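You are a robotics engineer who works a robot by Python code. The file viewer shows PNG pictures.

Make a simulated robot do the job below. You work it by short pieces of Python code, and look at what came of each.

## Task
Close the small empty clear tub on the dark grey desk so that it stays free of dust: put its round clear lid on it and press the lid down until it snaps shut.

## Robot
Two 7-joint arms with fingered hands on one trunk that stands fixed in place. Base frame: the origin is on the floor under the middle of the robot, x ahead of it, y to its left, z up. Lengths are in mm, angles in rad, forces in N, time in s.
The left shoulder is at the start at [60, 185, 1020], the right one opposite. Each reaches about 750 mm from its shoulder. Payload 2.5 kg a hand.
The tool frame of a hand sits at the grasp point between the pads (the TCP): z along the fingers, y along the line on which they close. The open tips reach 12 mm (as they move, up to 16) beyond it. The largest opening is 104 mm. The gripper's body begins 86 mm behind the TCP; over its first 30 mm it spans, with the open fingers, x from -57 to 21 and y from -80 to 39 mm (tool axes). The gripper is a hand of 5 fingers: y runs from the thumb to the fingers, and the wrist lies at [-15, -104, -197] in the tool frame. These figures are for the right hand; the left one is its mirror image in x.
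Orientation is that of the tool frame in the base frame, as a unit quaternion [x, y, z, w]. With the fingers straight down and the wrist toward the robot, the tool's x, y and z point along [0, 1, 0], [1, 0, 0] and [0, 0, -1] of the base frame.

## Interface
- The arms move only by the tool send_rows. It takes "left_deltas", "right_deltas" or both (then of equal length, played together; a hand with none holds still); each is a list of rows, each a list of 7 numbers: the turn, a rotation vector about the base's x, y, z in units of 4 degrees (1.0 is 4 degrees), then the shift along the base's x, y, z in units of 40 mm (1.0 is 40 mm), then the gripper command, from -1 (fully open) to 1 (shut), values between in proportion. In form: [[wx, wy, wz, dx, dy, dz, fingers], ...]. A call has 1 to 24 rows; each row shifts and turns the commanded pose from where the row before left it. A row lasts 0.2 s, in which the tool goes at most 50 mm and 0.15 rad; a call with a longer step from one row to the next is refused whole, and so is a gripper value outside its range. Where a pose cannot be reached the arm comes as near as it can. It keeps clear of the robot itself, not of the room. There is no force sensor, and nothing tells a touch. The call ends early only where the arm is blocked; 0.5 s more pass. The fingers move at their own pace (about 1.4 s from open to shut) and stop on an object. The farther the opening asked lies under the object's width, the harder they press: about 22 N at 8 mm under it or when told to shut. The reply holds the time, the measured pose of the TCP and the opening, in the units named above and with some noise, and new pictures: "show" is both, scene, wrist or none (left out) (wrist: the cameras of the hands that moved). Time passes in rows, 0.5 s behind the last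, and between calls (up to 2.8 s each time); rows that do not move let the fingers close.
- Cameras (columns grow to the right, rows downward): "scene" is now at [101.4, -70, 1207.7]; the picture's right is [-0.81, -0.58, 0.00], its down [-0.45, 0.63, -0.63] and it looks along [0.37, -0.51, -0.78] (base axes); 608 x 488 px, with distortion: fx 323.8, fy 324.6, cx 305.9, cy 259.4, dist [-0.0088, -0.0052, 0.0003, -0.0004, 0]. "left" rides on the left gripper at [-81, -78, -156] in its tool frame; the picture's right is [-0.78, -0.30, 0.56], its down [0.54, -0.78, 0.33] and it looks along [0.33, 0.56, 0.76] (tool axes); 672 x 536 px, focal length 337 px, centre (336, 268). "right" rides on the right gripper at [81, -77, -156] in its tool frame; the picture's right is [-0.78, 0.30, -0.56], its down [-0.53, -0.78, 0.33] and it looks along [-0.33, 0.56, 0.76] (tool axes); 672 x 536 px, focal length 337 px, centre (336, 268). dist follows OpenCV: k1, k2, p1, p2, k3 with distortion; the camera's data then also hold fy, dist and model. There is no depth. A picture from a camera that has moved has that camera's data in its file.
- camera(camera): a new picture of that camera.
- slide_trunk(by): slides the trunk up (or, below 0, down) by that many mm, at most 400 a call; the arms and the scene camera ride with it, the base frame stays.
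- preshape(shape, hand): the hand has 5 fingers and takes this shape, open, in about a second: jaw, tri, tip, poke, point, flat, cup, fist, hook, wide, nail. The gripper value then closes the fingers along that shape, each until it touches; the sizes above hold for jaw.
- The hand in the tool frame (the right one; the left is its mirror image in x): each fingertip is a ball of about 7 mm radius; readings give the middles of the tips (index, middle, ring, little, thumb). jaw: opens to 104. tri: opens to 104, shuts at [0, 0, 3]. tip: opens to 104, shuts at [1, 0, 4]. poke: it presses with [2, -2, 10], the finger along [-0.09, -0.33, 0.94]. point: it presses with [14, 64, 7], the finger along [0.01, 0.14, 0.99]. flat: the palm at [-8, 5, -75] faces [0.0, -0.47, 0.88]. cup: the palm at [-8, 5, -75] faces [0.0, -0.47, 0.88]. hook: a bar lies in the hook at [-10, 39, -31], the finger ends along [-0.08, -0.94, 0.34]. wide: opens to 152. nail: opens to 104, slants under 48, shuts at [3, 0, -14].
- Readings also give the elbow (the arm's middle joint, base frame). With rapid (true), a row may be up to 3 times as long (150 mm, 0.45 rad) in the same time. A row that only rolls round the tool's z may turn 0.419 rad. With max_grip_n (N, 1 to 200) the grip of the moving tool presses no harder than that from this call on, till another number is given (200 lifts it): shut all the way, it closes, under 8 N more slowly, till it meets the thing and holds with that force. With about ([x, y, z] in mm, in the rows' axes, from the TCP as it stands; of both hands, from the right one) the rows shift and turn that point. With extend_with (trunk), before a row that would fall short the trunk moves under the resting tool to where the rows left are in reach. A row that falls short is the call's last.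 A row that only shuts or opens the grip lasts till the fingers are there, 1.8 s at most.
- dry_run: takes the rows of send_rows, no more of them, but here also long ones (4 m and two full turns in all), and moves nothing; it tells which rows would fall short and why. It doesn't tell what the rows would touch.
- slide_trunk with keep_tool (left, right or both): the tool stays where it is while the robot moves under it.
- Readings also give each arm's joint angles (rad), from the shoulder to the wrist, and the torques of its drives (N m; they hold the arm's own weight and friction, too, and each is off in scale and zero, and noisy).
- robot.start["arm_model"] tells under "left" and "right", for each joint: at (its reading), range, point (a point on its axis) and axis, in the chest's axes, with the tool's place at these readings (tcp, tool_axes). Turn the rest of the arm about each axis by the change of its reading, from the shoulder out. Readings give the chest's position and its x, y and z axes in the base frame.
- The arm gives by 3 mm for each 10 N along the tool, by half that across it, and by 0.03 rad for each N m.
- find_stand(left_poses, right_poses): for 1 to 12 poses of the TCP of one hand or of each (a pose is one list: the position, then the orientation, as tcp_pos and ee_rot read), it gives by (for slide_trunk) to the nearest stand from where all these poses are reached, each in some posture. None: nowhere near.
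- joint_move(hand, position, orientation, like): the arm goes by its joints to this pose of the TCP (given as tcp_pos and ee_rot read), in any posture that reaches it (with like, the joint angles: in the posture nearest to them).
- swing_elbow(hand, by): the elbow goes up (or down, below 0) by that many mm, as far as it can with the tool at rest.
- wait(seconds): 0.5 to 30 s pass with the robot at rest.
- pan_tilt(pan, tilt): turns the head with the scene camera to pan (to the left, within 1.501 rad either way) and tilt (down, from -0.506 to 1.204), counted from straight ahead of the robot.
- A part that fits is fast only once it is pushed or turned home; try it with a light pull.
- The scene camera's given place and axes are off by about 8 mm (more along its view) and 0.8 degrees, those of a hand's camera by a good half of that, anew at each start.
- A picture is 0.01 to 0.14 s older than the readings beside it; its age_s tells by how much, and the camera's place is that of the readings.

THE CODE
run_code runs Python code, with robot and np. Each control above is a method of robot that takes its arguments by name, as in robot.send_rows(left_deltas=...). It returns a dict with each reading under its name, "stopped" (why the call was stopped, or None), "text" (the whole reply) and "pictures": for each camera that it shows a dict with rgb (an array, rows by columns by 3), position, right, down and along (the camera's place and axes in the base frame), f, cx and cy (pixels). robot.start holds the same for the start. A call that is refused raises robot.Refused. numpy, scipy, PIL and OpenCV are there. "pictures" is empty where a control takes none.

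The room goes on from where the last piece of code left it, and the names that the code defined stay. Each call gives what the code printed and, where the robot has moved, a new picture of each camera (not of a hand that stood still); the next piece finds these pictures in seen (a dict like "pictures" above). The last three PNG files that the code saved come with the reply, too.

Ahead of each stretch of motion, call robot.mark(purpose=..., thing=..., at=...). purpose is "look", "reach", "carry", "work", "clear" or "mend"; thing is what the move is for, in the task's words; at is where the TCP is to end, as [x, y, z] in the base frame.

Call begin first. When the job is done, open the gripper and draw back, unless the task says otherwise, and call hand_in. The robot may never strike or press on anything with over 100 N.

Request:
begin()

```text
The code runs in /workdir/runs/start0.
time: 0.0
left_tcp_pos: [432.7, -32.4, 1001.4]
left_ee_rot: [0.706, 0.708, -0.001, -0.001]
left_gripper_width: 103.5
left_shape: jaw
left_fingertips: [[-6.4, 57.5, 3.0], [10.4, 59.0, 3.5], [28.4, 60.2, -0.8], [42.5, 56.8, -19.0], [-0.4, -59.4, 2.2]]
left_joint angles: [1.822, 0.19, -1.168, 1.693, 1.203, -1.916, 1.36]
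left_joint torques: [9.57, 0.42, 5.06, -0.6, -0.89, 0.23, 0.03]
left_elbow: [319.4, 221.2, 1097.3]
right_tcp_pos: [273.3, -411.2, 1064.9]
right_ee_rot: [0.707, 0.707, 0.0, -0.002]
right_gripper_width: 103.7
right_shape: jaw
right_fingertips: [[6.0, 57.5, 3.0], [-11.3, 58.7, 4.6], [-27.9, 58.6, 0.2], [-42.3, 56.8, -18.9], [0.8, -58.7, 2.4]]
right_joint angles: [1.112, 1.887, -0.236, 1.803, 1.906, -1.738, 0.15]
right_joint torques: [1.53, 3.93, 3.36, -0.9, -0.09, 0.78, 0.02]
right_elbow: [-4.5, -444.0, 1073.0]
trunk travel left (down, up): [-575.0, 275.0]
chest position: [2.6, -2.0, 1020.2]
chest axes: [[1.0, -0.0002, -0.0025], [0.0002, 1.0, 0.0022], [0.0025, -0.0022, 1.0]]
head pan, tilt: [-0.948, 0.887]
at 0 s; pictures: scene, right, left
```

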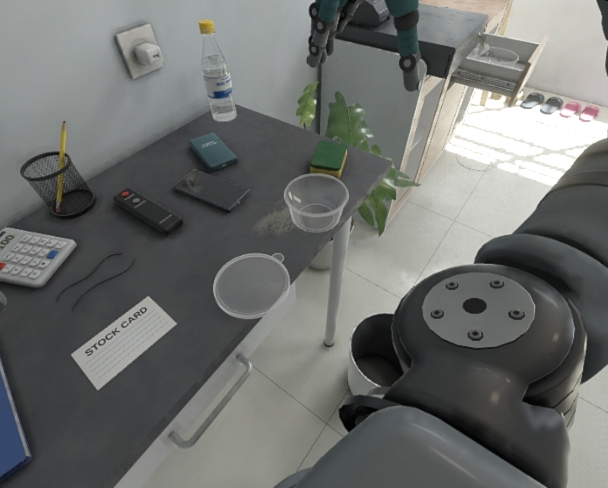

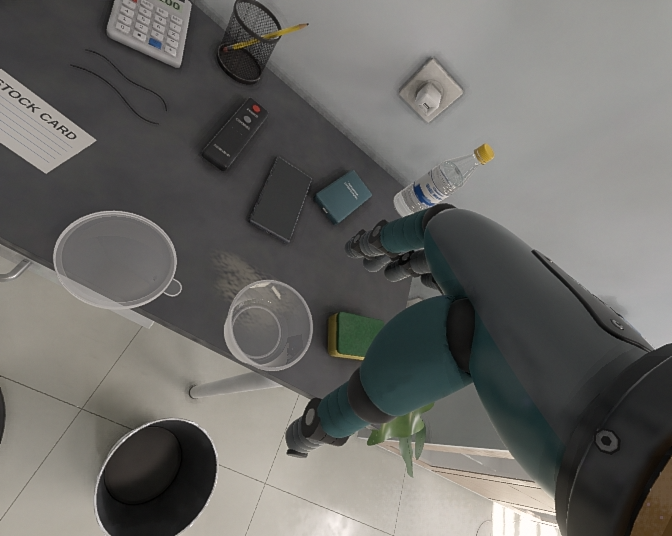

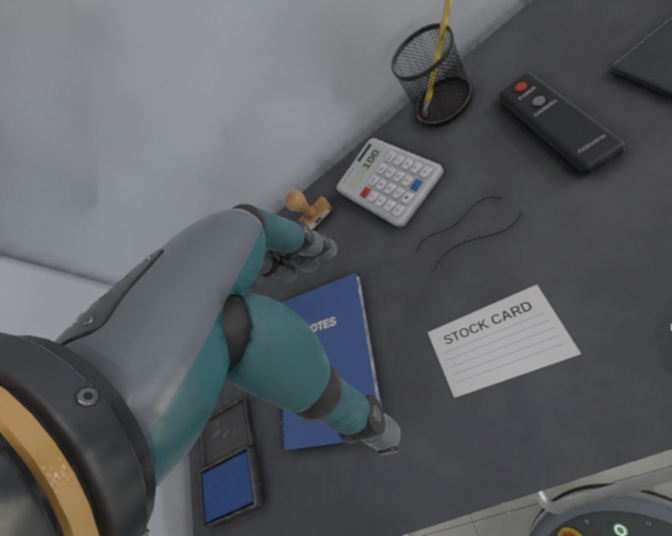

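```python
from PIL import Image
import cv2, json
S=robot.start
print(S.keys())
for k,p in S['pictures'].items():
    print(k,{a:(b if a!='rgb' else b.shape) for a,b in p.items()})
def crop(p,box,s,name):
    im=Image.fromarray(p['rgb']).crop(box)
    im=im.resize((im.width*s,im.height*s),Image.BICUBIC); im.save(name)
crop(S['pictures']['scene'],(190,150,390,340),5,'a.png')
crop(S['pictures']['right'],(30,190,350,400),4,'b.png')
print(S['arm_model'])
```

```text
dict_keys(['stopped', 'text', 'time', 'left_tcp_pos', 'left_ee_rot', 'left_gripper_width', 'left_shape', 'left_fingertips', 'left_joint angles', 'left_joint torques', 'left_elbow', 'right_tcp_pos', 'right_ee_rot', 'right_gripper_width', 'right_shape', 'right_fingertips', 'right_joint angles', 'right_joint torques', 'right_elbow', 'trunk travel left (down, up)', 'chest position', 'chest axes', 'head pan, tilt', 'pictures', 'arm_model'])
scene {'position': array([ 101.4,  -70. , 1207.7]), 'right': array([-8.123e-01, -5.833e-01,  8.000e-04]), 'down': array([-0.4533,  0.6304, -0.6302]), 'along': array([ 0.3671, -0.5122, -0.7765]), 'f': 323.8, 'cx': 305.9, 'cy': 259.4, 'fy': 324.6, 'dist': array([-0.0088, -0.0052,  0.0003, -0.0004,  0.    ]), 'model': 'radial', 'age_s': 0.036, 'rgb': (488, 608, 3)}
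right {'position': array([ 197.4, -331. , 1219.9]), 'right': array([ 0.2968, -0.7765,  0.5557]), 'down': array([-0.7771, -0.5346, -0.332 ]), 'along': array([ 0.555 , -0.3334, -0.7621]), 'f': 337.4, 'cx': 336.0, 'cy': 268.0, 'age_s': 0.043, 'rgb': (536, 672, 3)}
left {'position': array([ 356. , -113.8, 1156.1]), 'right': array([-0.2968, -0.7752, -0.5577]), 'down': array([-0.7779,  0.535 , -0.3297]), 'along': array([ 0.5539,  0.336 , -0.7618]), 'f': 337.4, 'cx': 336.0, 'cy': 268.0, 'age_s': 0.052, 'rgb': (536, 672, 3)}
{'left': {'at': [1.82265, 0.19007, -1.16763, 1.69262, 1.20236, -1.9162, 1.35996], 'range': [[-1.15192, 2.96706], [-0.40143, 2.56563], [-2.56563, 2.56563], [0.03491, 2.51327], [-2.86234, 2.86234], [-2.00713, 2.00713], [-3.00197, 3.00197]], 'point': [[57.4, 127.0, -0.2], [57.4, 187.2, -0.3], [134.4, 202.5, 19.7], [315.4, 220.3, 74.8], [330.6, 146.9, 112.7], [322.6, -12.4, 180.7], [355.8, -12.5, 136.9]], 'axis': [[0.0, -1.0, 0.0022], [-0.2516, 0.0021, 0.9678], [-0.9504, -0.1894, -0.2466], [0.3031, -0.3871, -0.8708], [0.0467, 0.9187, -0.3922], [-0.7788, -0.2124, -0.5902], [-0.6044, 0.0022, 0.7967]], 'slides': [False, False, False, False, False, False, False], 'tcp': [427.6, -28.0, -16.1], 'tool_axes': [[-0.0013, 1.0, -0.0038], [1.0, 0.0013, 0.0032], [0.0032, -0.0037, -1.0]]}, 'right': {'at': [1.11212, 1.88722, -0.23544, 1.80362, 1.90625, -1.73887, 0.15062], 'range': [[-1.15192, 2.96706], [-0.40143, 2.56563], [-2.56563, 2.56563], [0.03491, 2.51327], [-2.86234, 2.86234], [-2.00713, 2.00713], [-3.00197, 3.00197]], 'point': [[57.4, -122.6, 0.4], [57.4, -182.8, 0.5], [34.8, -259.8, 11.8], [-5.5, -440.7, 53.6], [47.1, -447.3, 118.8], [164.1, -421.2, 244.1], [197.4, -421.4, 200.3]], 'axis': [[0.0, -1.0, 0.0022], [-0.4405, -0.0019, -0.8977], [-0.2794, -0.95, 0.1392], [-0.7269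, 0.304, 0.6158], [0.6749, 0.1503, 0.7224], [0.1193, -0.9884, 0.0941], [0.605, -0.0028, -0.7962]], 'slides': [False, False, False, False, False, False, False], 'tcp': [269.3, -406.9, 47.2], 'tool_axes': [[0.0002, 1.0, -0.0034], [1.0, -0.0002, 0.004], [0.004, -0.0034, -1.0]]}}
at 0 s; pictures: a.png, b.png
```

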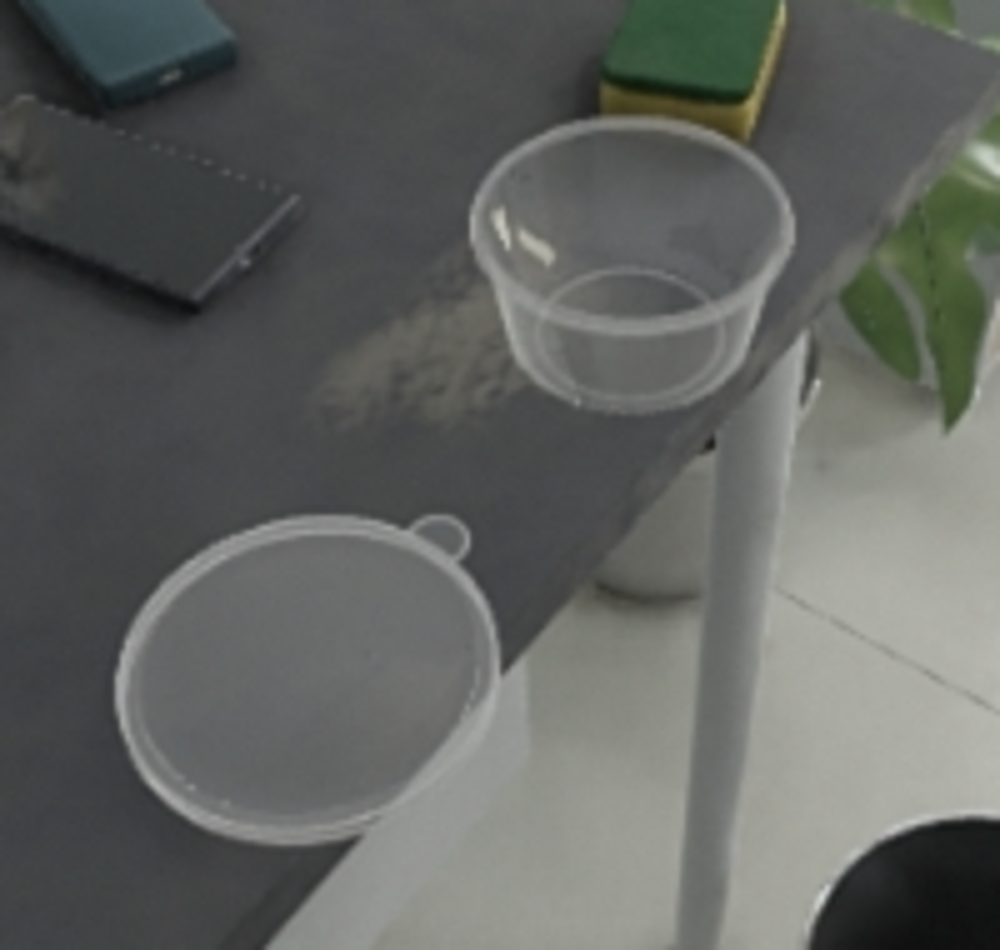

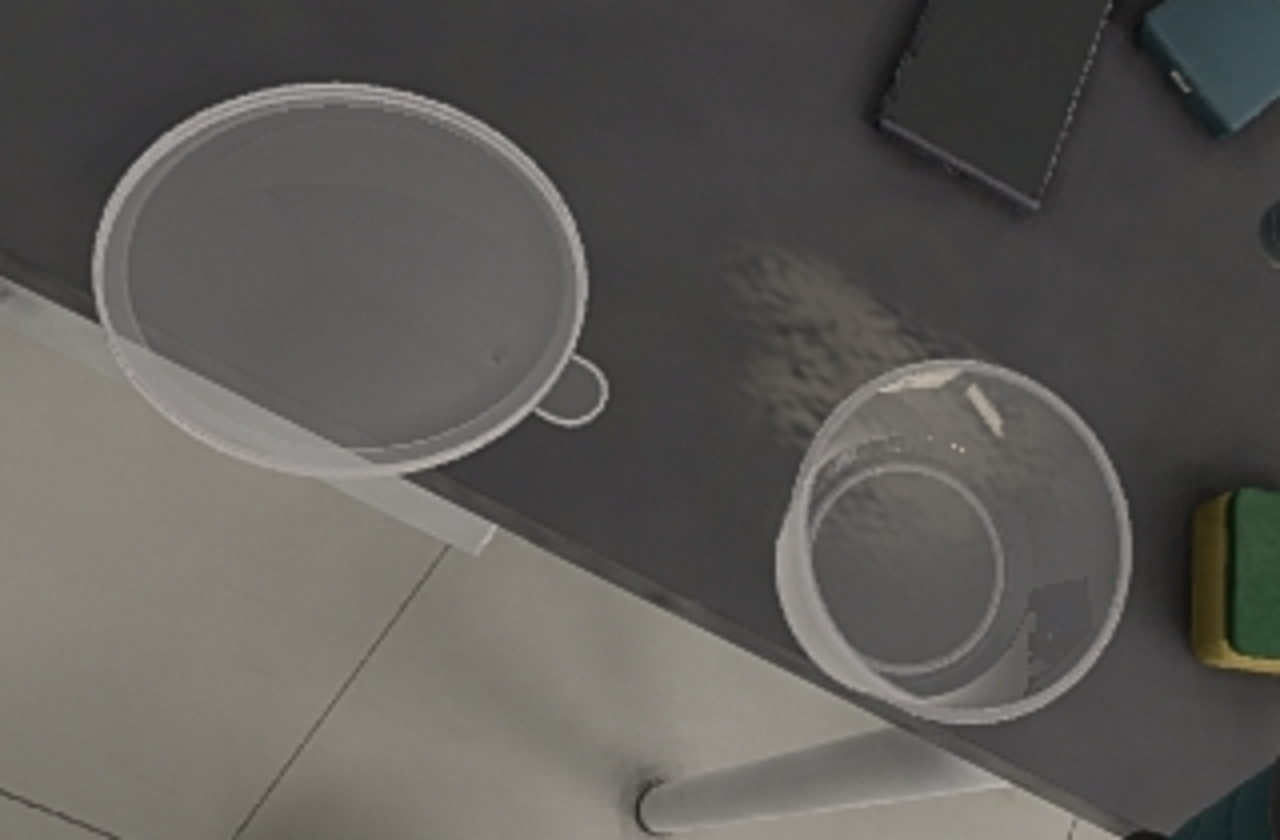

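```python
def ray(p,uv):
    u,v=uv
    x=(u-p['cx'])/p['f']; y=(v-p['cy'])/p.get('fy',p['f'])
    if 'dist' in p:
        K=np.array([[p['f'],0,p['cx']],[0,p['fy'],p['cy']],[0,0,1]])
        x,y=cv2.undistortPoints(np.array([[[u,v]]],float),K,np.array(p['dist'],float))[0,0]
    d=x*np.array(p['right'])+y*np.array(p['down'])+np.array(p['along'])
    return np.array(p['position'],float),d/np.linalg.norm(d)
def proj(p,P):
    P=np.atleast_2d(P)-np.array(p['position'])
    z=P@np.array(p['along']); x=P@np.array(p['right'])/z; y=P@np.array(p['down'])/z
    if 'dist' in p:
        k1,k2,p1,p2,k3=p['dist']; r2=x*x+y*y; g=1+k1*r2+k2*r2*r2+k3*r2**3
        x,y=x*g+2*p1*x*y+p2*(r2+2*x*x), y*g+p1*(r2+2*y*y)+2*p2*x*y
    return np.stack([x*p['f']+p['cx'],y*p.get('fy',p['f'])+p['cy']],1)
def tri(obs):
    A=np.zeros((3,3));b=np.zeros(3);R=[ray(p,uv) for p,uv in obs]
    for o,d in R:
        M=np.eye(3)-np.outer(d,d);A+=M;b+=M@o
    X=np.linalg.solve(A,b)
    return X,[round(float(np.linalg.norm(np.cross(X-o,d))),1) for o,d in R]
def onz(p,uv,z):
    o,d=ray(p,uv); return o+d*(z-o[2])/d[2]
P0=S['pictures']
crop(P0['scene'],(0,150,260,400),4,'a.png')
crop(P0['right'],(0,0,330,260),4,'b.png')
crop(P0['left'],(380,60,672,420),3,'c.png')
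```

```text
at 0 s; pictures: a.png, b.png, c.png
```

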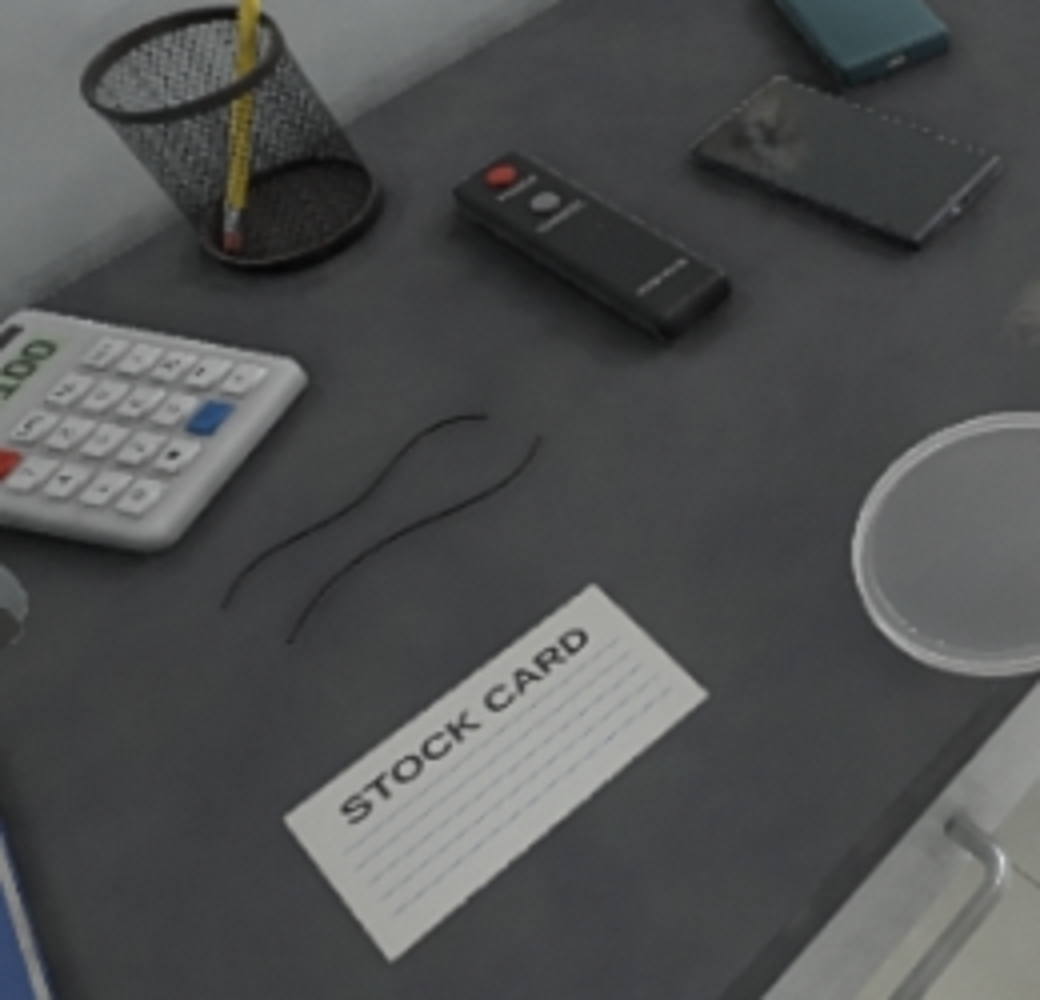

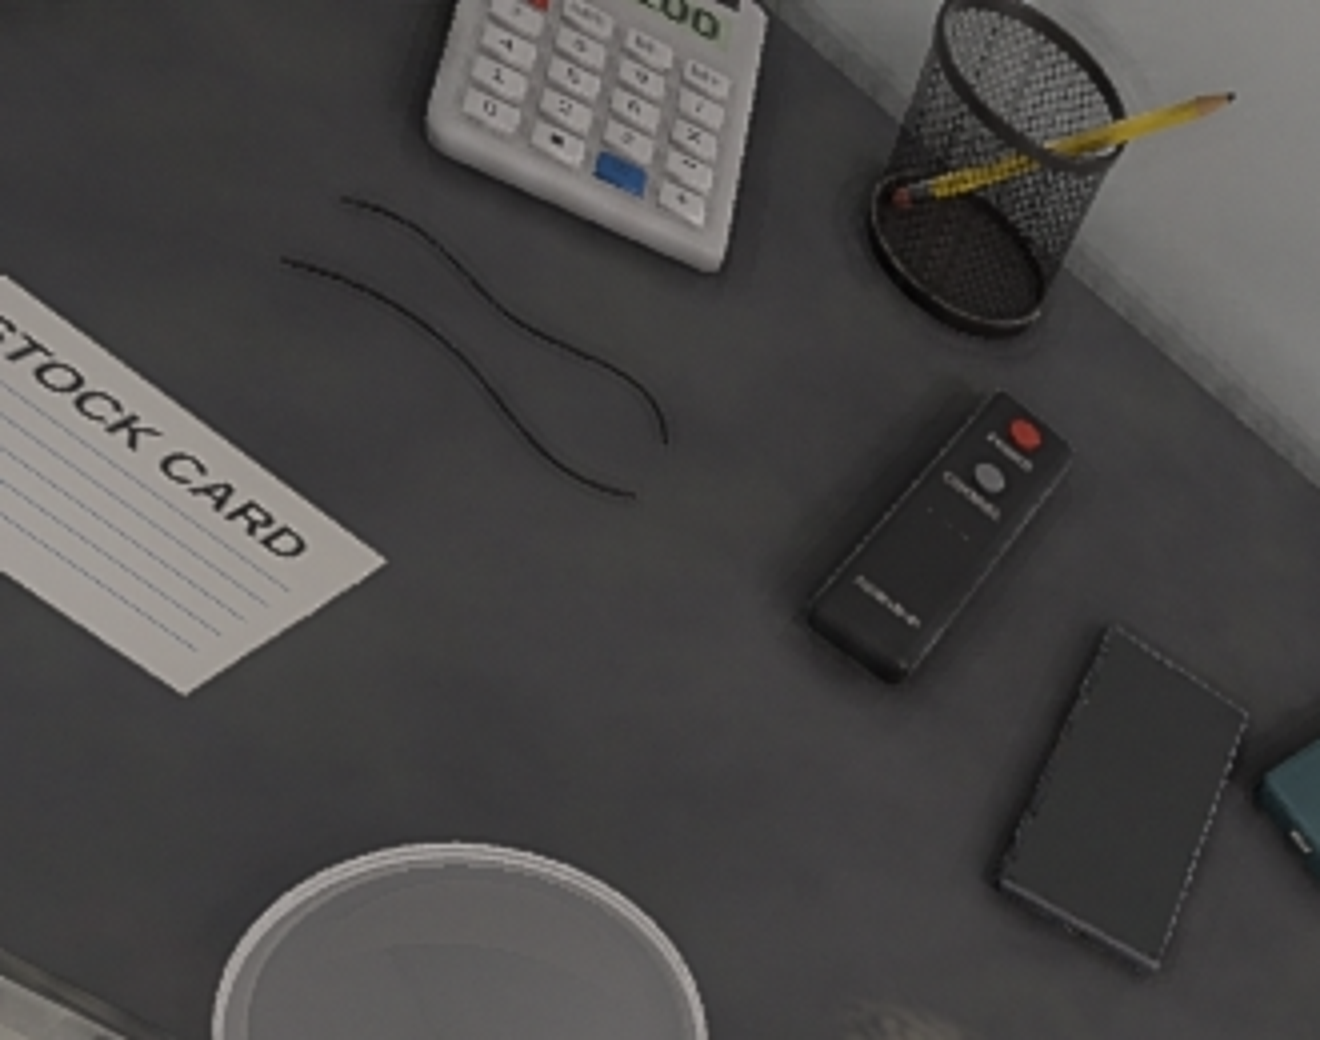

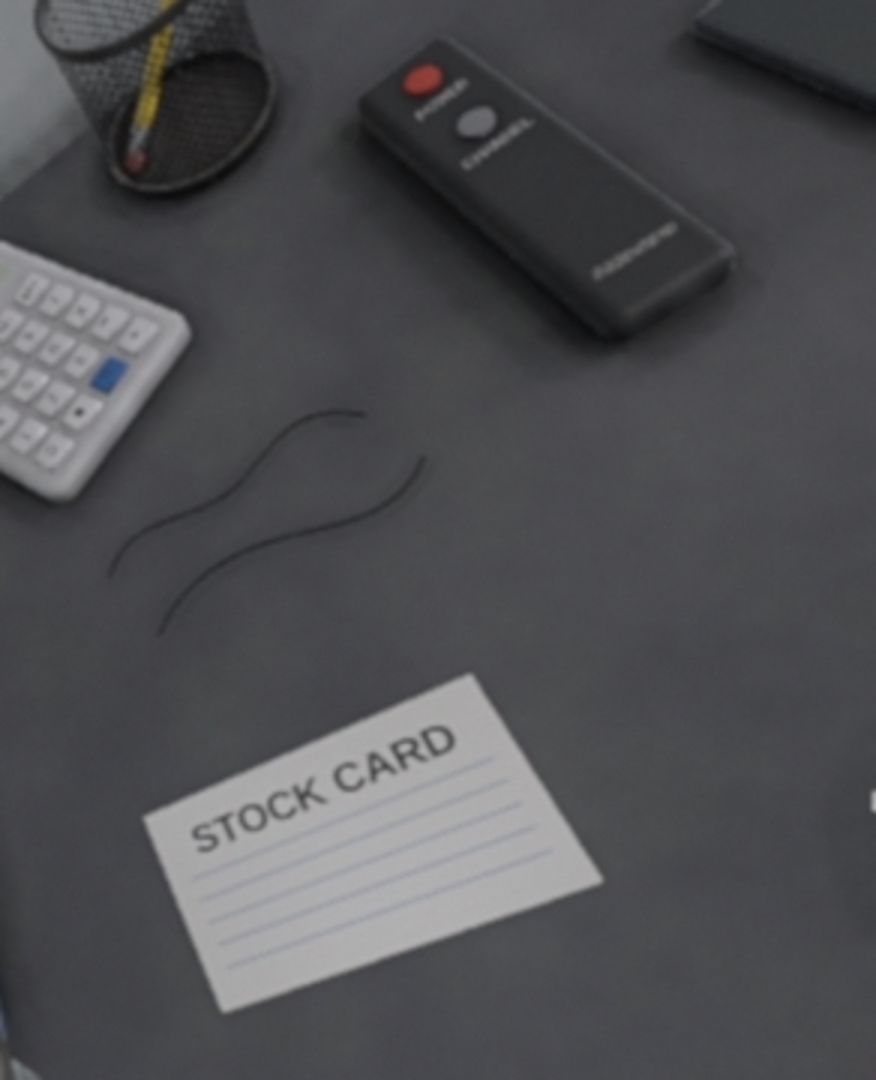

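```python
def cs(x,y): return (x/4-0.5,150+y/4-0.5)
def cr(x,y): return (x/4-0.5,y/4-0.5)
def cl(x,y): return (380+x/3-0.5,60+y/3-0.5)
F={'cardTR':(cs(594,583),cr(387,561),cl(471,673)),
'cardBR':(cs(710,693),cr(186,696),cl(604,881)),
'cardTL':(cs(283,819),None,cl(143,818)),
'cardBL':(cs(392,962),None,cl(223,1013)),
't1a':(cs(222,609),cr(341,200),cl(109,577)),
't1b':(cs(487,416),cr(667,444),cl(366,414)),
't2a':(cs(289,644),cr(281,261),cl(160,635)),
't2b':(cs(540,437),cr(636,495),cl(425,456)),
'red':(cs(501,176),cr(1025,435),cl(423,79)),
'grey':(cs(545,203),cr(990,477),cl(477,122)),
'blue':(cs(210,418),cr(620,173),cl(108,375)),
}
names=['scene','right','left']
for k,v in F.items():
    obs=[(P0[n],uv) for n,uv in zip(names,v) if uv is not None]
    X,e=tri(obs); print(k,X.round(1),e, end=' | ')
    if len(obs)==3: print('RL',tri(obs[1:])[0].round(1),'SR',tri(obs[:2])[0].round(1))
    else: print()
```

```text
cardTR [ 473.4 -149.3  771.1] [3.7, 2.5, 1.4] | RL [ 474.  -148.3  773.6] SR [ 470.7 -150.2  774. ]
cardBR [ 398.5 -143.4  769.7] [4.5, 2.7, 2.0] | RL [ 399.7 -141.9  771.7] SR [ 395.1 -144.7  774.3]
cardTL [488.2 -22.1 759.3] [1.2, 1.2] | 
cardBL [411.7 -15.9 757.2] [1.6, 1.6] | 
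t1a [585.  -57.  770.2] [3.2, 3.4, 1.0] | RL [580.6 -59.6 779. ] SR [585.7 -56.2 769.5]
t1b [ 582.9 -177.   771.8] [2.7, 2.2, 1.1] | RL [ 583.3 -176.2  773.1] SR [ 581.3 -177.7  773.4]
t2a [547.8 -63.7 770.8] [3.4, 3.3, 0.9] | RL [544.8 -65.6 778.6] SR [547.4 -63.3 770.8]
t2b [ 553.3 -182.9  772.6] [3.2, 2.6, 1.3] | RL [ 553.8 -181.9  774.3] SR [ 551.5 -183.7  774.5]
red [ 691.  -270.4  790.8] [1.4, 1.7, 1.7] | RL [ 692.2 -269.8  790.1] SR [ 690.1 -270.9  792.2]
grey [ 656.1 -270.5  790.9] [1.8, 2.2, 1.9] | RL [ 657.1 -269.8  790.7] SR [ 655.3 -271.1  792.4]
blue [ 666.1 -104.2  785.1] [2.7, 3.3, 0.6] | RL [ 663.2 -105.   790.1] SR [ 667.4 -104.   784.4]
at 0 s; pictures: none, as the robot has not moved
```

```python
from scipy.optimize import least_squares
from scipy.ndimage import map_coordinates, gaussian_filter
def circ(c,r,n=120):
    t=np.linspace(0,2*np.pi,n,endpoint=False)
    return np.stack([c[0]+r*np.cos(t),c[1]+r*np.sin(t),np.full(n,c[2])],1)
def fitc(pts):
    pts=np.array(pts); A=np.c_[2*pts[:,:2],np.ones(len(pts))]; b=(pts[:,:2]**2).sum(1)
    s=np.linalg.lstsq(A,b,rcond=None)[0]; r=np.sqrt(s[2]+s[0]**2+s[1]**2)
    return s[:2].round(1),round(r,1),round(float(np.std(np.linalg.norm(pts[:,:2]-s[:2],axis=1))),2)
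def a_(x,y): return (190+x/5-.5,150+y/5-.5)
def b_(x,y): return (30+x/4-.5,190+y/4-.5)
lidS=[a_(*q) for q in [(116,690),(150,605),(230,535),(330,514),(410,530),(470,580),(501,665),(470,750),(380,822),(290,845),(200,825),(135,760)]]
lidR=[b_(*q) for q in [(93,265),(125,175),(220,103),(335,81),(460,110),(550,185),(588,285),(560,375),(470,450),(350,478),(220,445),(125,365)]]
tubS=[a_(*q) for q in [(470,225),(500,165),(560,127),(635,115),(720,133),(775,180),(795,228),(770,285),(700,325),(630,335),(550,320),(490,275)]]
tubR=[b_(*q) for q in [(950,359),(1040,382),(1108,455),(1133,550),(1110,645),(1040,707),(965,724),(880,697),(812,620),(792,530),(815,440),(870,382)]]
for z in [770,775,780,785]:
    print('lid',z,fitc([onz(P0['scene'],q,z) for q in lidS]),fitc([onz(P0['right'],q,z) for q in lidR]))
for z in [810,820,830,840]:
    print('tub',z,fitc([onz(P0['scene'],q,z) for q in tubS]),fitc([onz(P0['right'],q,z) for q in tubR]))
footS=[a_(*q) for q in [(535,330),(560,290),(630,268),(700,290),(728,335),(700,385),(630,405),(565,385)]]
footR=[b_(*q) for q in [(910,467),(975,495),(1001,570),(975,640),(910,670),(840,505),(812,560)]]
for z in [770,775,780]:
    print('foot',z,fitc([onz(P0['scene'],q,z) for q in footS]),fitc([onz(P0['right'],q,z) for q in footR]))
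print('tab',tri([(P0['scene'],a_(440,538)),(P0['right'],b_(572,390))]))
for q in [(0,255),(420,470),(890,705),(1140,830)]: print(onz(P0['right'],b_(*q),772).round(1))
for q in [(230,950),(510,650),(800,320),(990,70)]: print(onz(P0['scene'],a_(*q),772).round(1))
```

```text
lid 770 (array([ 352.3, -266.5]), np.float64(63.9), 1.32) (array([ 355.8, -257.6]), np.float64(62.6), 0.57)
lid 775 (array([ 349.4, -264.2]), np.float64(63.2), 1.31) (array([ 354.1, -258.4]), np.float64(61.9), 0.57)
lid 780 (array([ 346.5, -262. ]), np.float64(62.5), 1.29) (array([ 352.3, -259.2]), np.float64(61.2), 0.56)
lid 785 (array([ 343.7, -259.7]), np.float64(61.7), 1.28) (array([ 350.6, -260.1]), np.float64(60.5), 0.55)
tub 810 (array([ 368. , -474.6]), np.float64(62.5), 1.31) (array([ 364., -454.]), np.float64(60.5), 0.28)
tub 820 (array([ 361.3, -464.4]), np.float64(60.9), 1.27) (array([ 359.9, -451. ]), np.float64(59.0), 0.27)
tub 830 (array([ 354.6, -454.3]), np.float64(59.4), 1.24) (array([ 355.8, -448. ]), np.float64(57.6), 0.26)
tub 840 (array([ 347.9, -444.1]), np.float64(57.8), 1.21) (array([ 351.8, -445. ]), np.float64(56.1), 0.26)
foot 770 (array([ 355.8, -457.7]), np.float64(38.0), 0.31) (array([ 358.4, -450.3]), np.float64(34.8), 0.99)
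foot 775 (array([ 352.9, -453.3]), np.float64(37.5), 0.3) (array([ 356.7, -449. ]), np.float64(34.4), 0.98)
foot 780 (array([ 350. , -448.9]), np.float64(37.1), 0.3) (array([ 354.9, -447.7]), np.float64(34.0), 0.97)
tab (array([ 348.02651959, -326.5564634 ,  781.57491342]), [2.7, 2.7])
[ 311.6 -189.6  772. ]
[ 311.3 -303.9  772. ]
[ 312.4 -463.6  772. ]
[ 313.2 -567.6  772. ]
[ 303.2 -177.3  772. ]
[ 301.8 -308.9  772. ]
[ 305.4 -501.1  772. ]
[ 320.2 -695.1  772. ]
at 0 s; pictures: none, as the robot has not moved
```

```python
from scipy.spatial.transform import Rotation as Rot
def row(d=(0,0,0),w=(0,0,0),g=-1): return [*(np.array(w,float)/np.radians(4)),*(np.array(d,float)/40),g]
p=np.array(S['right_tcp_pos'])
rows=[row(np.array([352,-259,880])-p),row([0,0,-102]),row([0,0,100]),row([0,-187,0]),row([0,0,-45])]
rows=[[float(x) for x in r] for r in rows]
r=robot.dry_run(right_deltas=rows); print(r['text'])
q=[0.7071,0.7071,0,0]
r=robot.find_stand(right_poses=[[352,-259,880]+q,[352,-259,778]+q,[352,-446,880]+q,[352,-446,830]+q]); print(r['text'])
```

```text
every row is in reach
right fingertips at the last pose, as now bent (base frame): [[410.0, -439.0, 830.0], [411.0, -456.0, 829.0], [411.0, -473.0, 833.0], [409.0, -488.0, 852.0], [293.0, -445.0, 831.0]]
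by: 0.0
at 0 s; pictures: scene
```

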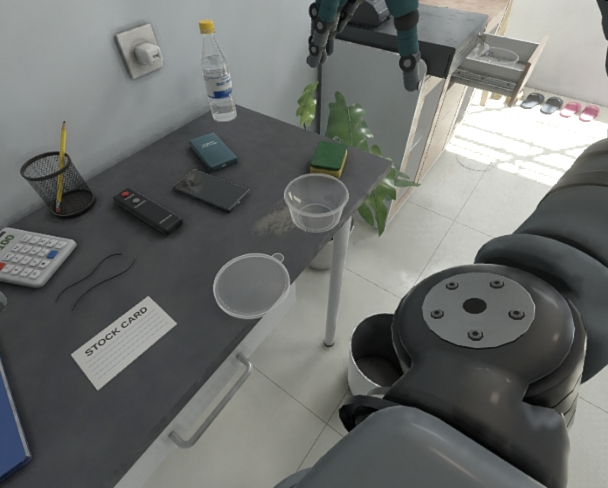

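```python
def shot(cam,n=4):
    ps=[robot.camera(camera=cam)['pictures'][cam] for _ in range(n)]
    p=dict(ps[-1]); p['rgb']=np.mean([q['rgb'].astype(float) for q in ps],0).round().astype(np.uint8)
    for k in ['position','right','down','along']:
        p[k]=np.mean([q[k] for q in ps],0)
    return p
A0={c:shot(c,5) for c in ['scene','right','left']}
def crop(p,box,s,name,gain=1.0,off=0):
    a=np.clip((p['rgb'].astype(float)-off)*gain,0,255).astype(np.uint8)
    im=Image.fromarray(a).crop(box)
    im=im.resize((im.width*s,im.height*s),Image.LANCZOS); im.save(name)
crop(A0['scene'],(205,240,305,330),10,'a.png',2,50)
crop(A0['right'],(45,200,195,320),8,'b.png',2,50)
crop(A0['scene'],(275,165,360,245),12,'c.png',2,50)
for c in A0: print(A0[c]['position'],A0[c]['along'])
```

```text
[ 101.4  -70.  1207.7] [ 0.3671 -0.5122 -0.7765]
[ 197.4 -331.  1219.9] [ 0.555  -0.3334 -0.7621]
[ 356.  -113.8 1156.1] [ 0.5539  0.336  -0.7618]
at 0 s; pictures: a.png, b.png, c.png
```

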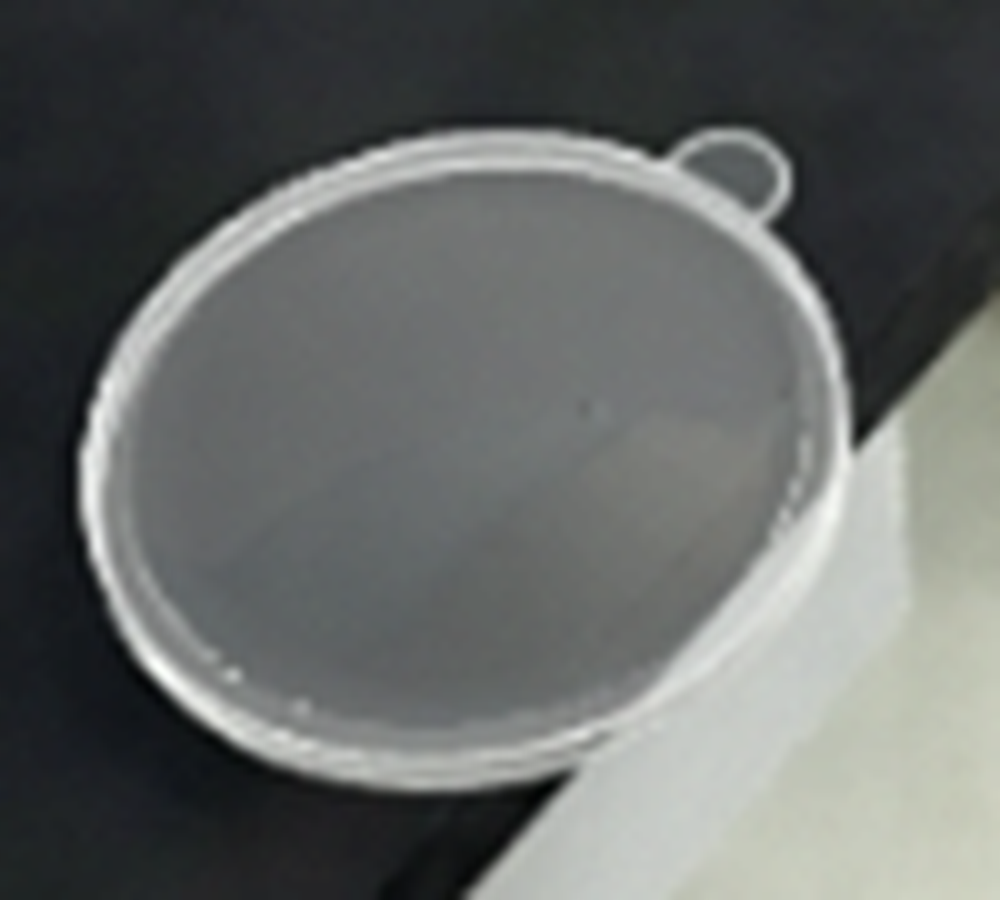

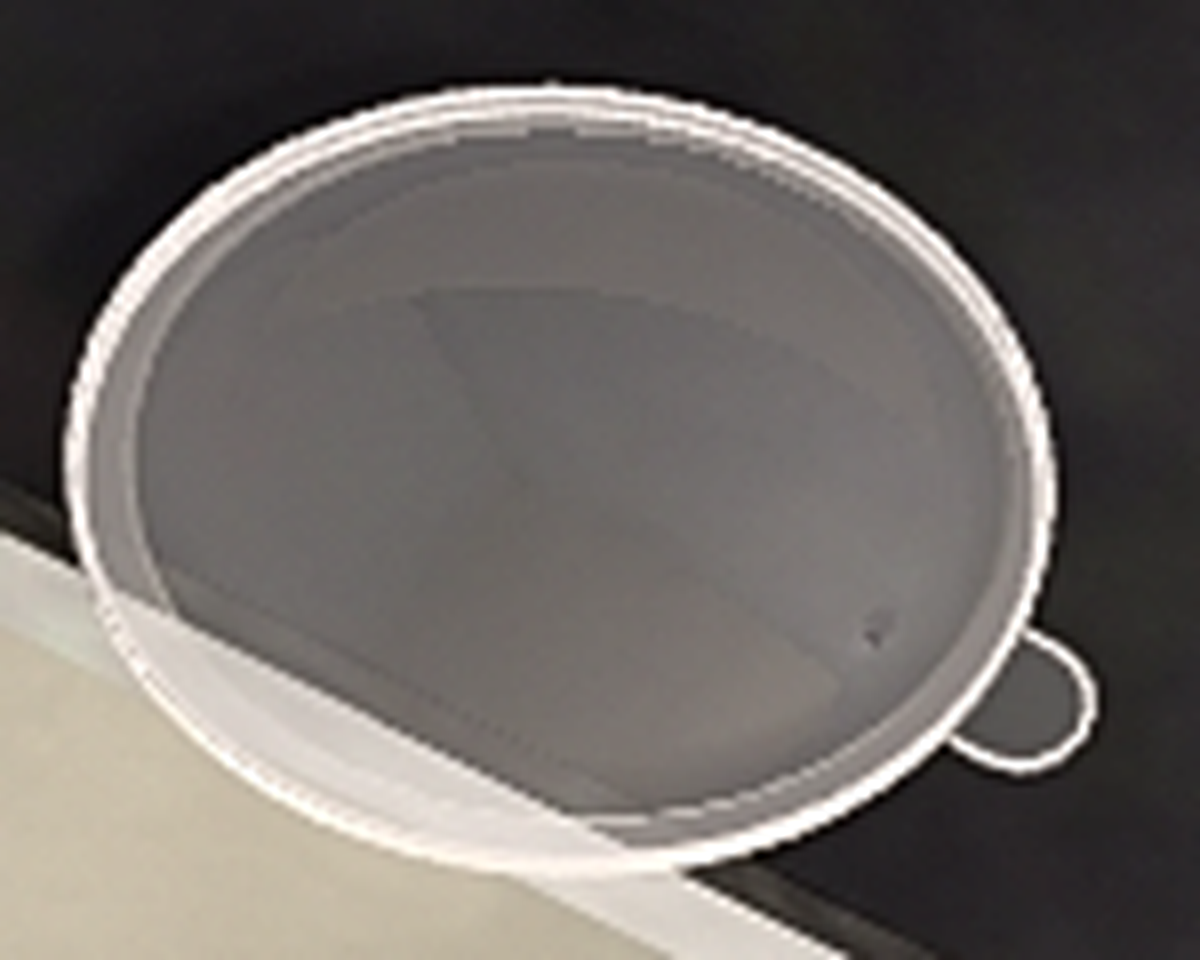

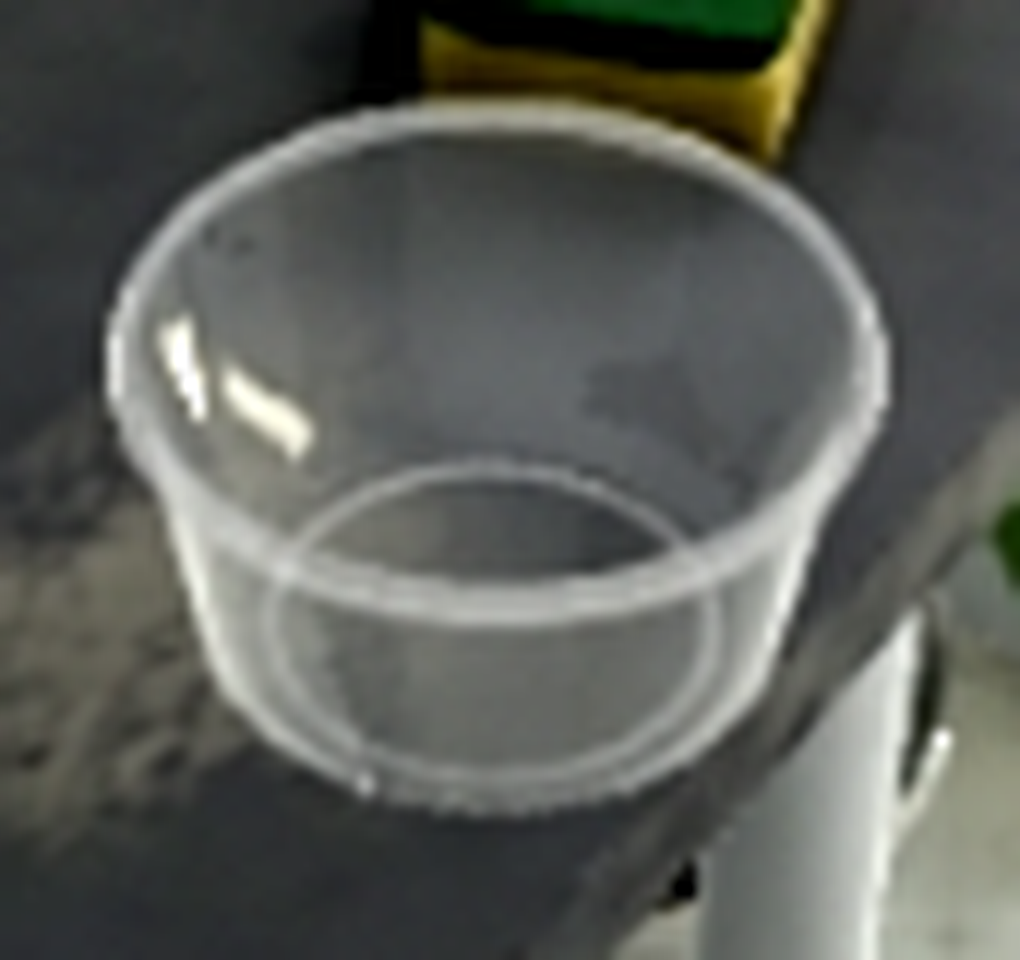

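```python
def fl(rows): return [[float(x) for x in r] for r in rows]
def ease(n):
    t=np.linspace(0,1,n+1); s=t*t*(3-2*t); return np.diff(s)
def brief(r):
    for k in ['time','stopped','right_tcp_pos','right_ee_rot','right_gripper_width','right_fingertips','right_joint angles','right_joint torques','right_elbow','chest position']: print(k,r.get(k))
def gw(w,full=152): return 1-2*w/full
robot.mark(purpose='reach',thing='round clear lid',at=[353,-259,860])
r=robot.preshape(shape='wide',hand='right'); brief(r)
p=np.array(r['right_tcp_pos']); cmd=np.array([353,-259,860.])
d=cmd-p
r=robot.send_rows(right_deltas=fl([row(d*e,g=gw(138)) for e in ease(10)])); brief(r)
R1=r
A1={c:shot(c,4) for c in ['scene','right']}
```

```text
time 0.9
stopped None
right_tcp_pos [274.4, -411.0, 1064.8]
right_ee_rot [0.707, 0.707, 0.0, -0.002]
right_gripper_width 149.6
right_fingertips [[6.0, 82.2, -13.2], [-10.8, 79.9, -10.9], [-28.0, 78.7, -12.9], [-44.5, 72.6, -33.3], [0.1, -82.9, -14.1]]
right_joint angles [1.107, 1.887, -0.229, 1.803, 1.908, -1.742, 0.154]
right_joint torques [1.61, 3.7, 3.33, -0.89, -0.11, 0.82, 0.03]
right_elbow [0.5, -443.1, 1073.5]
chest position [2.6, -2.0, 1020.2]
time 3.9
stopped None
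right_tcp_pos [349.7, -258.7, 860.4]
right_ee_rot [0.707, 0.707, 0.0, -0.002]
right_gripper_width 137.8
right_fingertips [[5.4, 74.7, -7.4], [-11.5, 75.9, -6.8], [-27.0, 76.6, -11.1], [-44.0, 72.1, -32.5], [-0.3, -76.5, -9.0]]
right_joint angles [0.969, 1.63, -0.784, 2.491, 1.229, -1.251, 0.944]
right_joint torques [4.35, 4.11, 4.04, -0.09, -0.58, 0.54, 0.07]
right_elbow [66.3, -453.8, 1034.5]
chest position [3.0, -1.6, 1020.2]
at 4 s; pictures: scene, right
```

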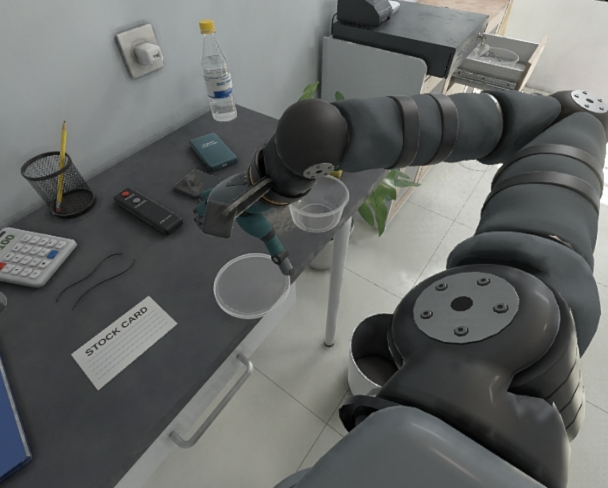

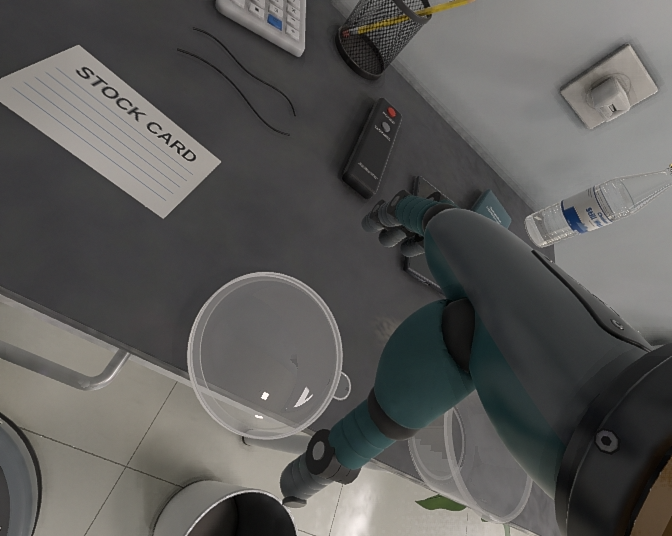

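```python
crop(A1['right'],(0,0,330,260),4,'a.png',1.5,20)
crop(A1['right'],(175,260,365,450),6,'b.png',1.7,40)
crop(A1['right'],(330,60,600,536),2,'c.png',1.5,20)
print({k:v for k,v in A1['right'].items() if k!='rgb'})
print({k:v for k,v in A1['scene'].items() if k!='rgb'})
for i in range(3):
    r=robot.camera(camera='right'); print(r.get('right_tcp_pos'), r['pictures']['right']['position'])
```

```text
{'position': array([ 274.5, -178.8, 1015.1]), 'right': array([ 0.295 , -0.7774,  0.5554]), 'down': array([-0.7783, -0.5328, -0.3324]), 'along': array([ 0.5543, -0.3342, -0.7623]), 'f': 337.4, 'cx': 336.0, 'cy': 268.0, 'age_s': 0.028}
{'position': array([ 102. ,  -69.4, 1207.7]), 'right': array([-0.8121, -0.5835,  0.0014]), 'down': array([-0.4537,  0.63  , -0.6302]), 'along': array([ 0.3668, -0.5125, -0.7764]), 'f': 323.8, 'cx': 305.9, 'cy': 259.4, 'fy': 324.6, 'dist': array([-0.0088, -0.0052,  0.0003, -0.0004,  0.    ]), 'model': 'radial', 'age_s': 0.021}
None [ 274.5 -178.8 1015.1]
None [ 274.5 -178.8 1015.1]
None [ 274.5 -178.8 1015.1]
at 4 s; pictures: a.png, b.png, c.png
```

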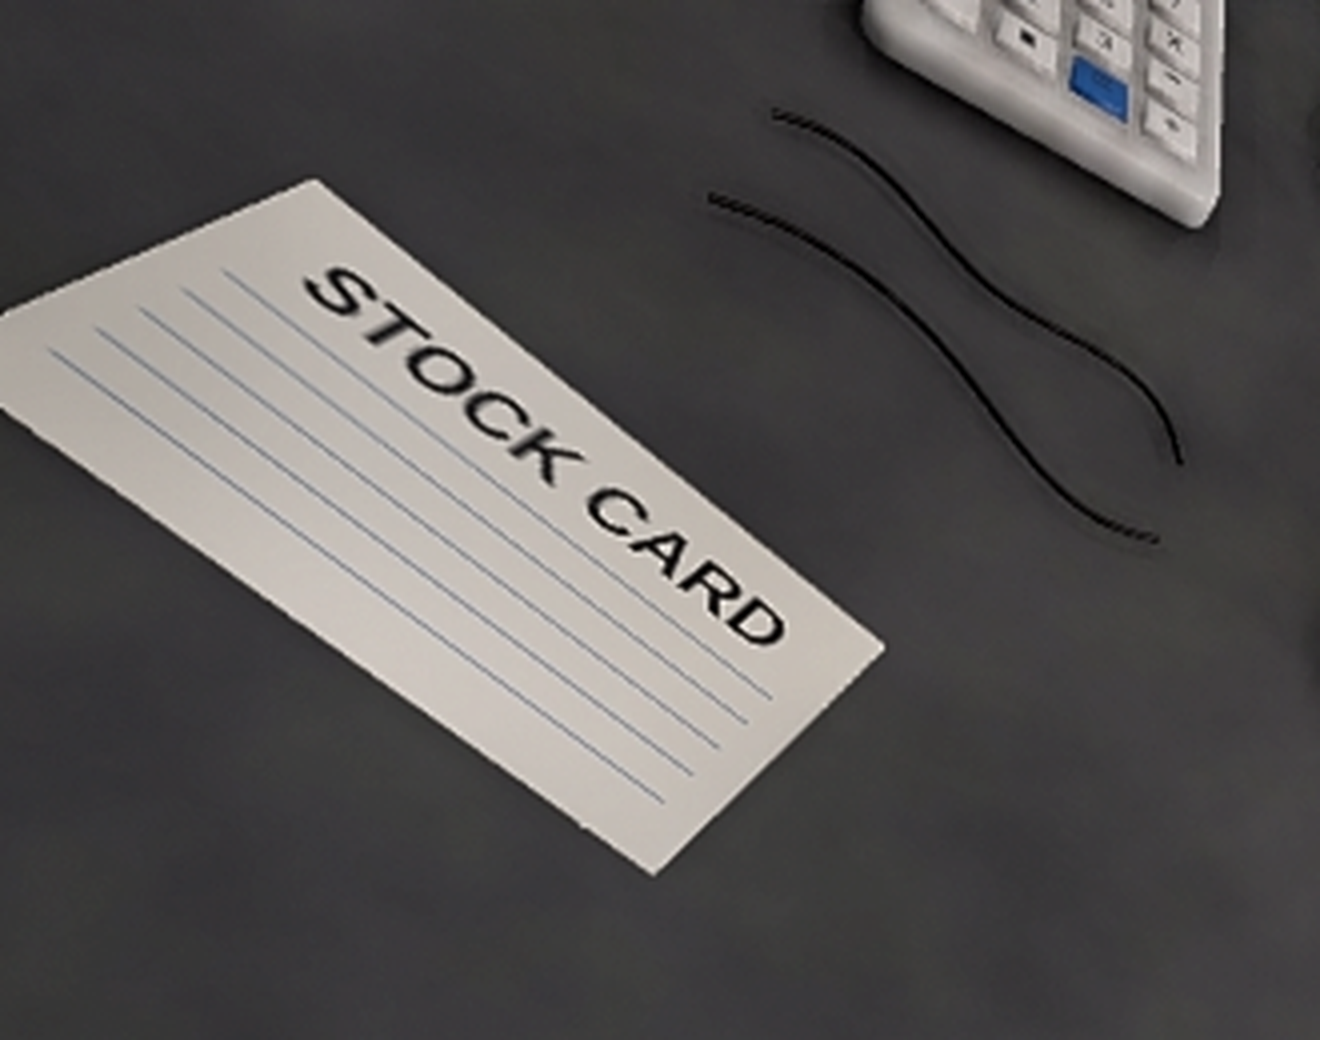

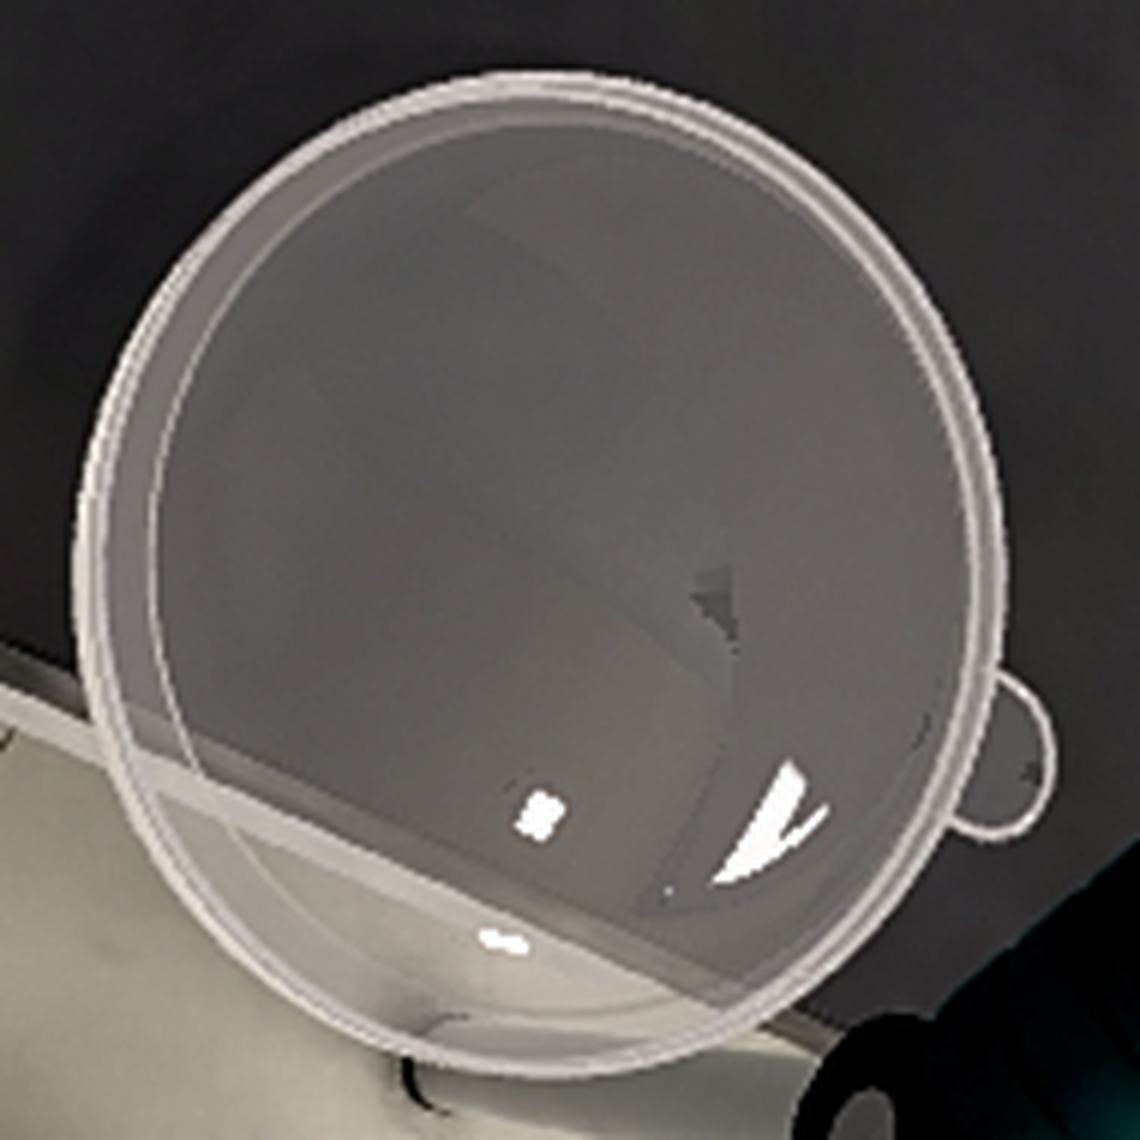

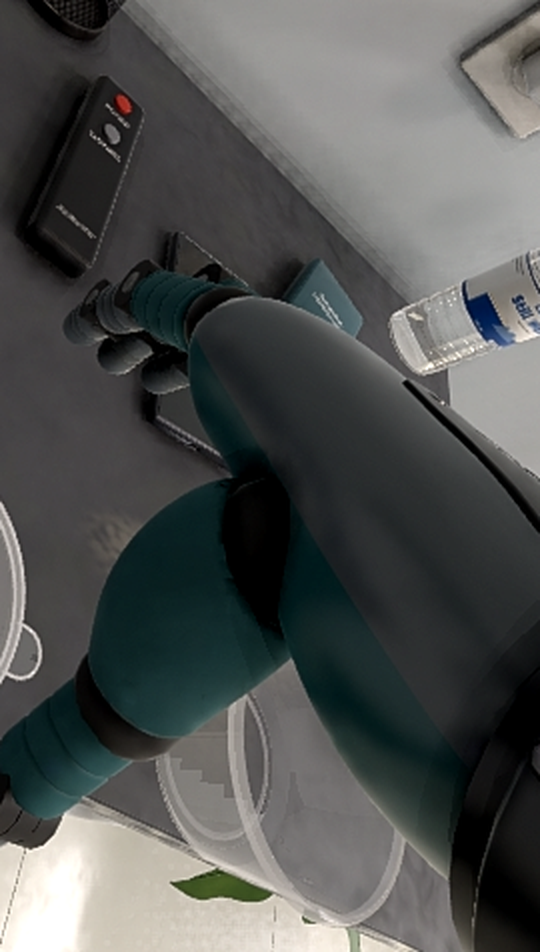

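```python
from PIL import ImageDraw
def tipsW(r,h='right'):
    R=Rot.from_quat(r[h+'_ee_rot']).as_matrix()
    return np.array(r[h+'_tcp_pos'])+np.array(r[h+'_fingertips'])@R.T
def over(p,box,s,name,balls=(),curves=(),gain=1.6,off=10):
    a=np.clip((p['rgb'].astype(float)-off)*gain,0,255).astype(np.uint8)
    im=Image.fromarray(a).crop(box); im=im.resize((im.width*s,im.height*s),Image.LANCZOS); D=ImageDraw.Draw(im)
    T=lambda uv:(uv+0.5-np.array(box[:2]))*s
    for B in balls:
        dirn=B-p['position']; dirn/=np.linalg.norm(dirn); e1=np.cross(dirn,[0,0,1.]); e1/=np.linalg.norm(e1); e2=np.cross(dirn,e1)
        t=np.linspace(0,2*np.pi,30); pts=T(proj(p,B+7*(np.outer(np.cos(t),e1)+np.outer(np.sin(t),e2))))
        D.line([tuple(x) for x in pts],fill=(255,0,0),width=1)
    for i,C in enumerate(curves):
        pts=T(proj(p,C)); col=[(255,0,0),(0,255,0),(0,160,255),(255,255,0)][i%4]
        for x in pts: D.ellipse([x[0]-1,x[1]-1,x[0]+1,x[1]+1],fill=col)
    im.save(name)
R1c=dict(R1); R1c['right_tcp_pos']=[351.2,-259.2,860]
over(A1['right'],(260,170,450,520),3,'a.png',balls=tipsW(R1c),gain=2.2)
over(A0['right'],(260,170,450,520),3,'b.png',balls=tipsW(S),gain=2.2)
over(A0['scene'],(290,0,440,110),7,'c.png',balls=tipsW(S),gain=2)
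```

```text
at 4 s; pictures: a.png, b.png, c.png
```

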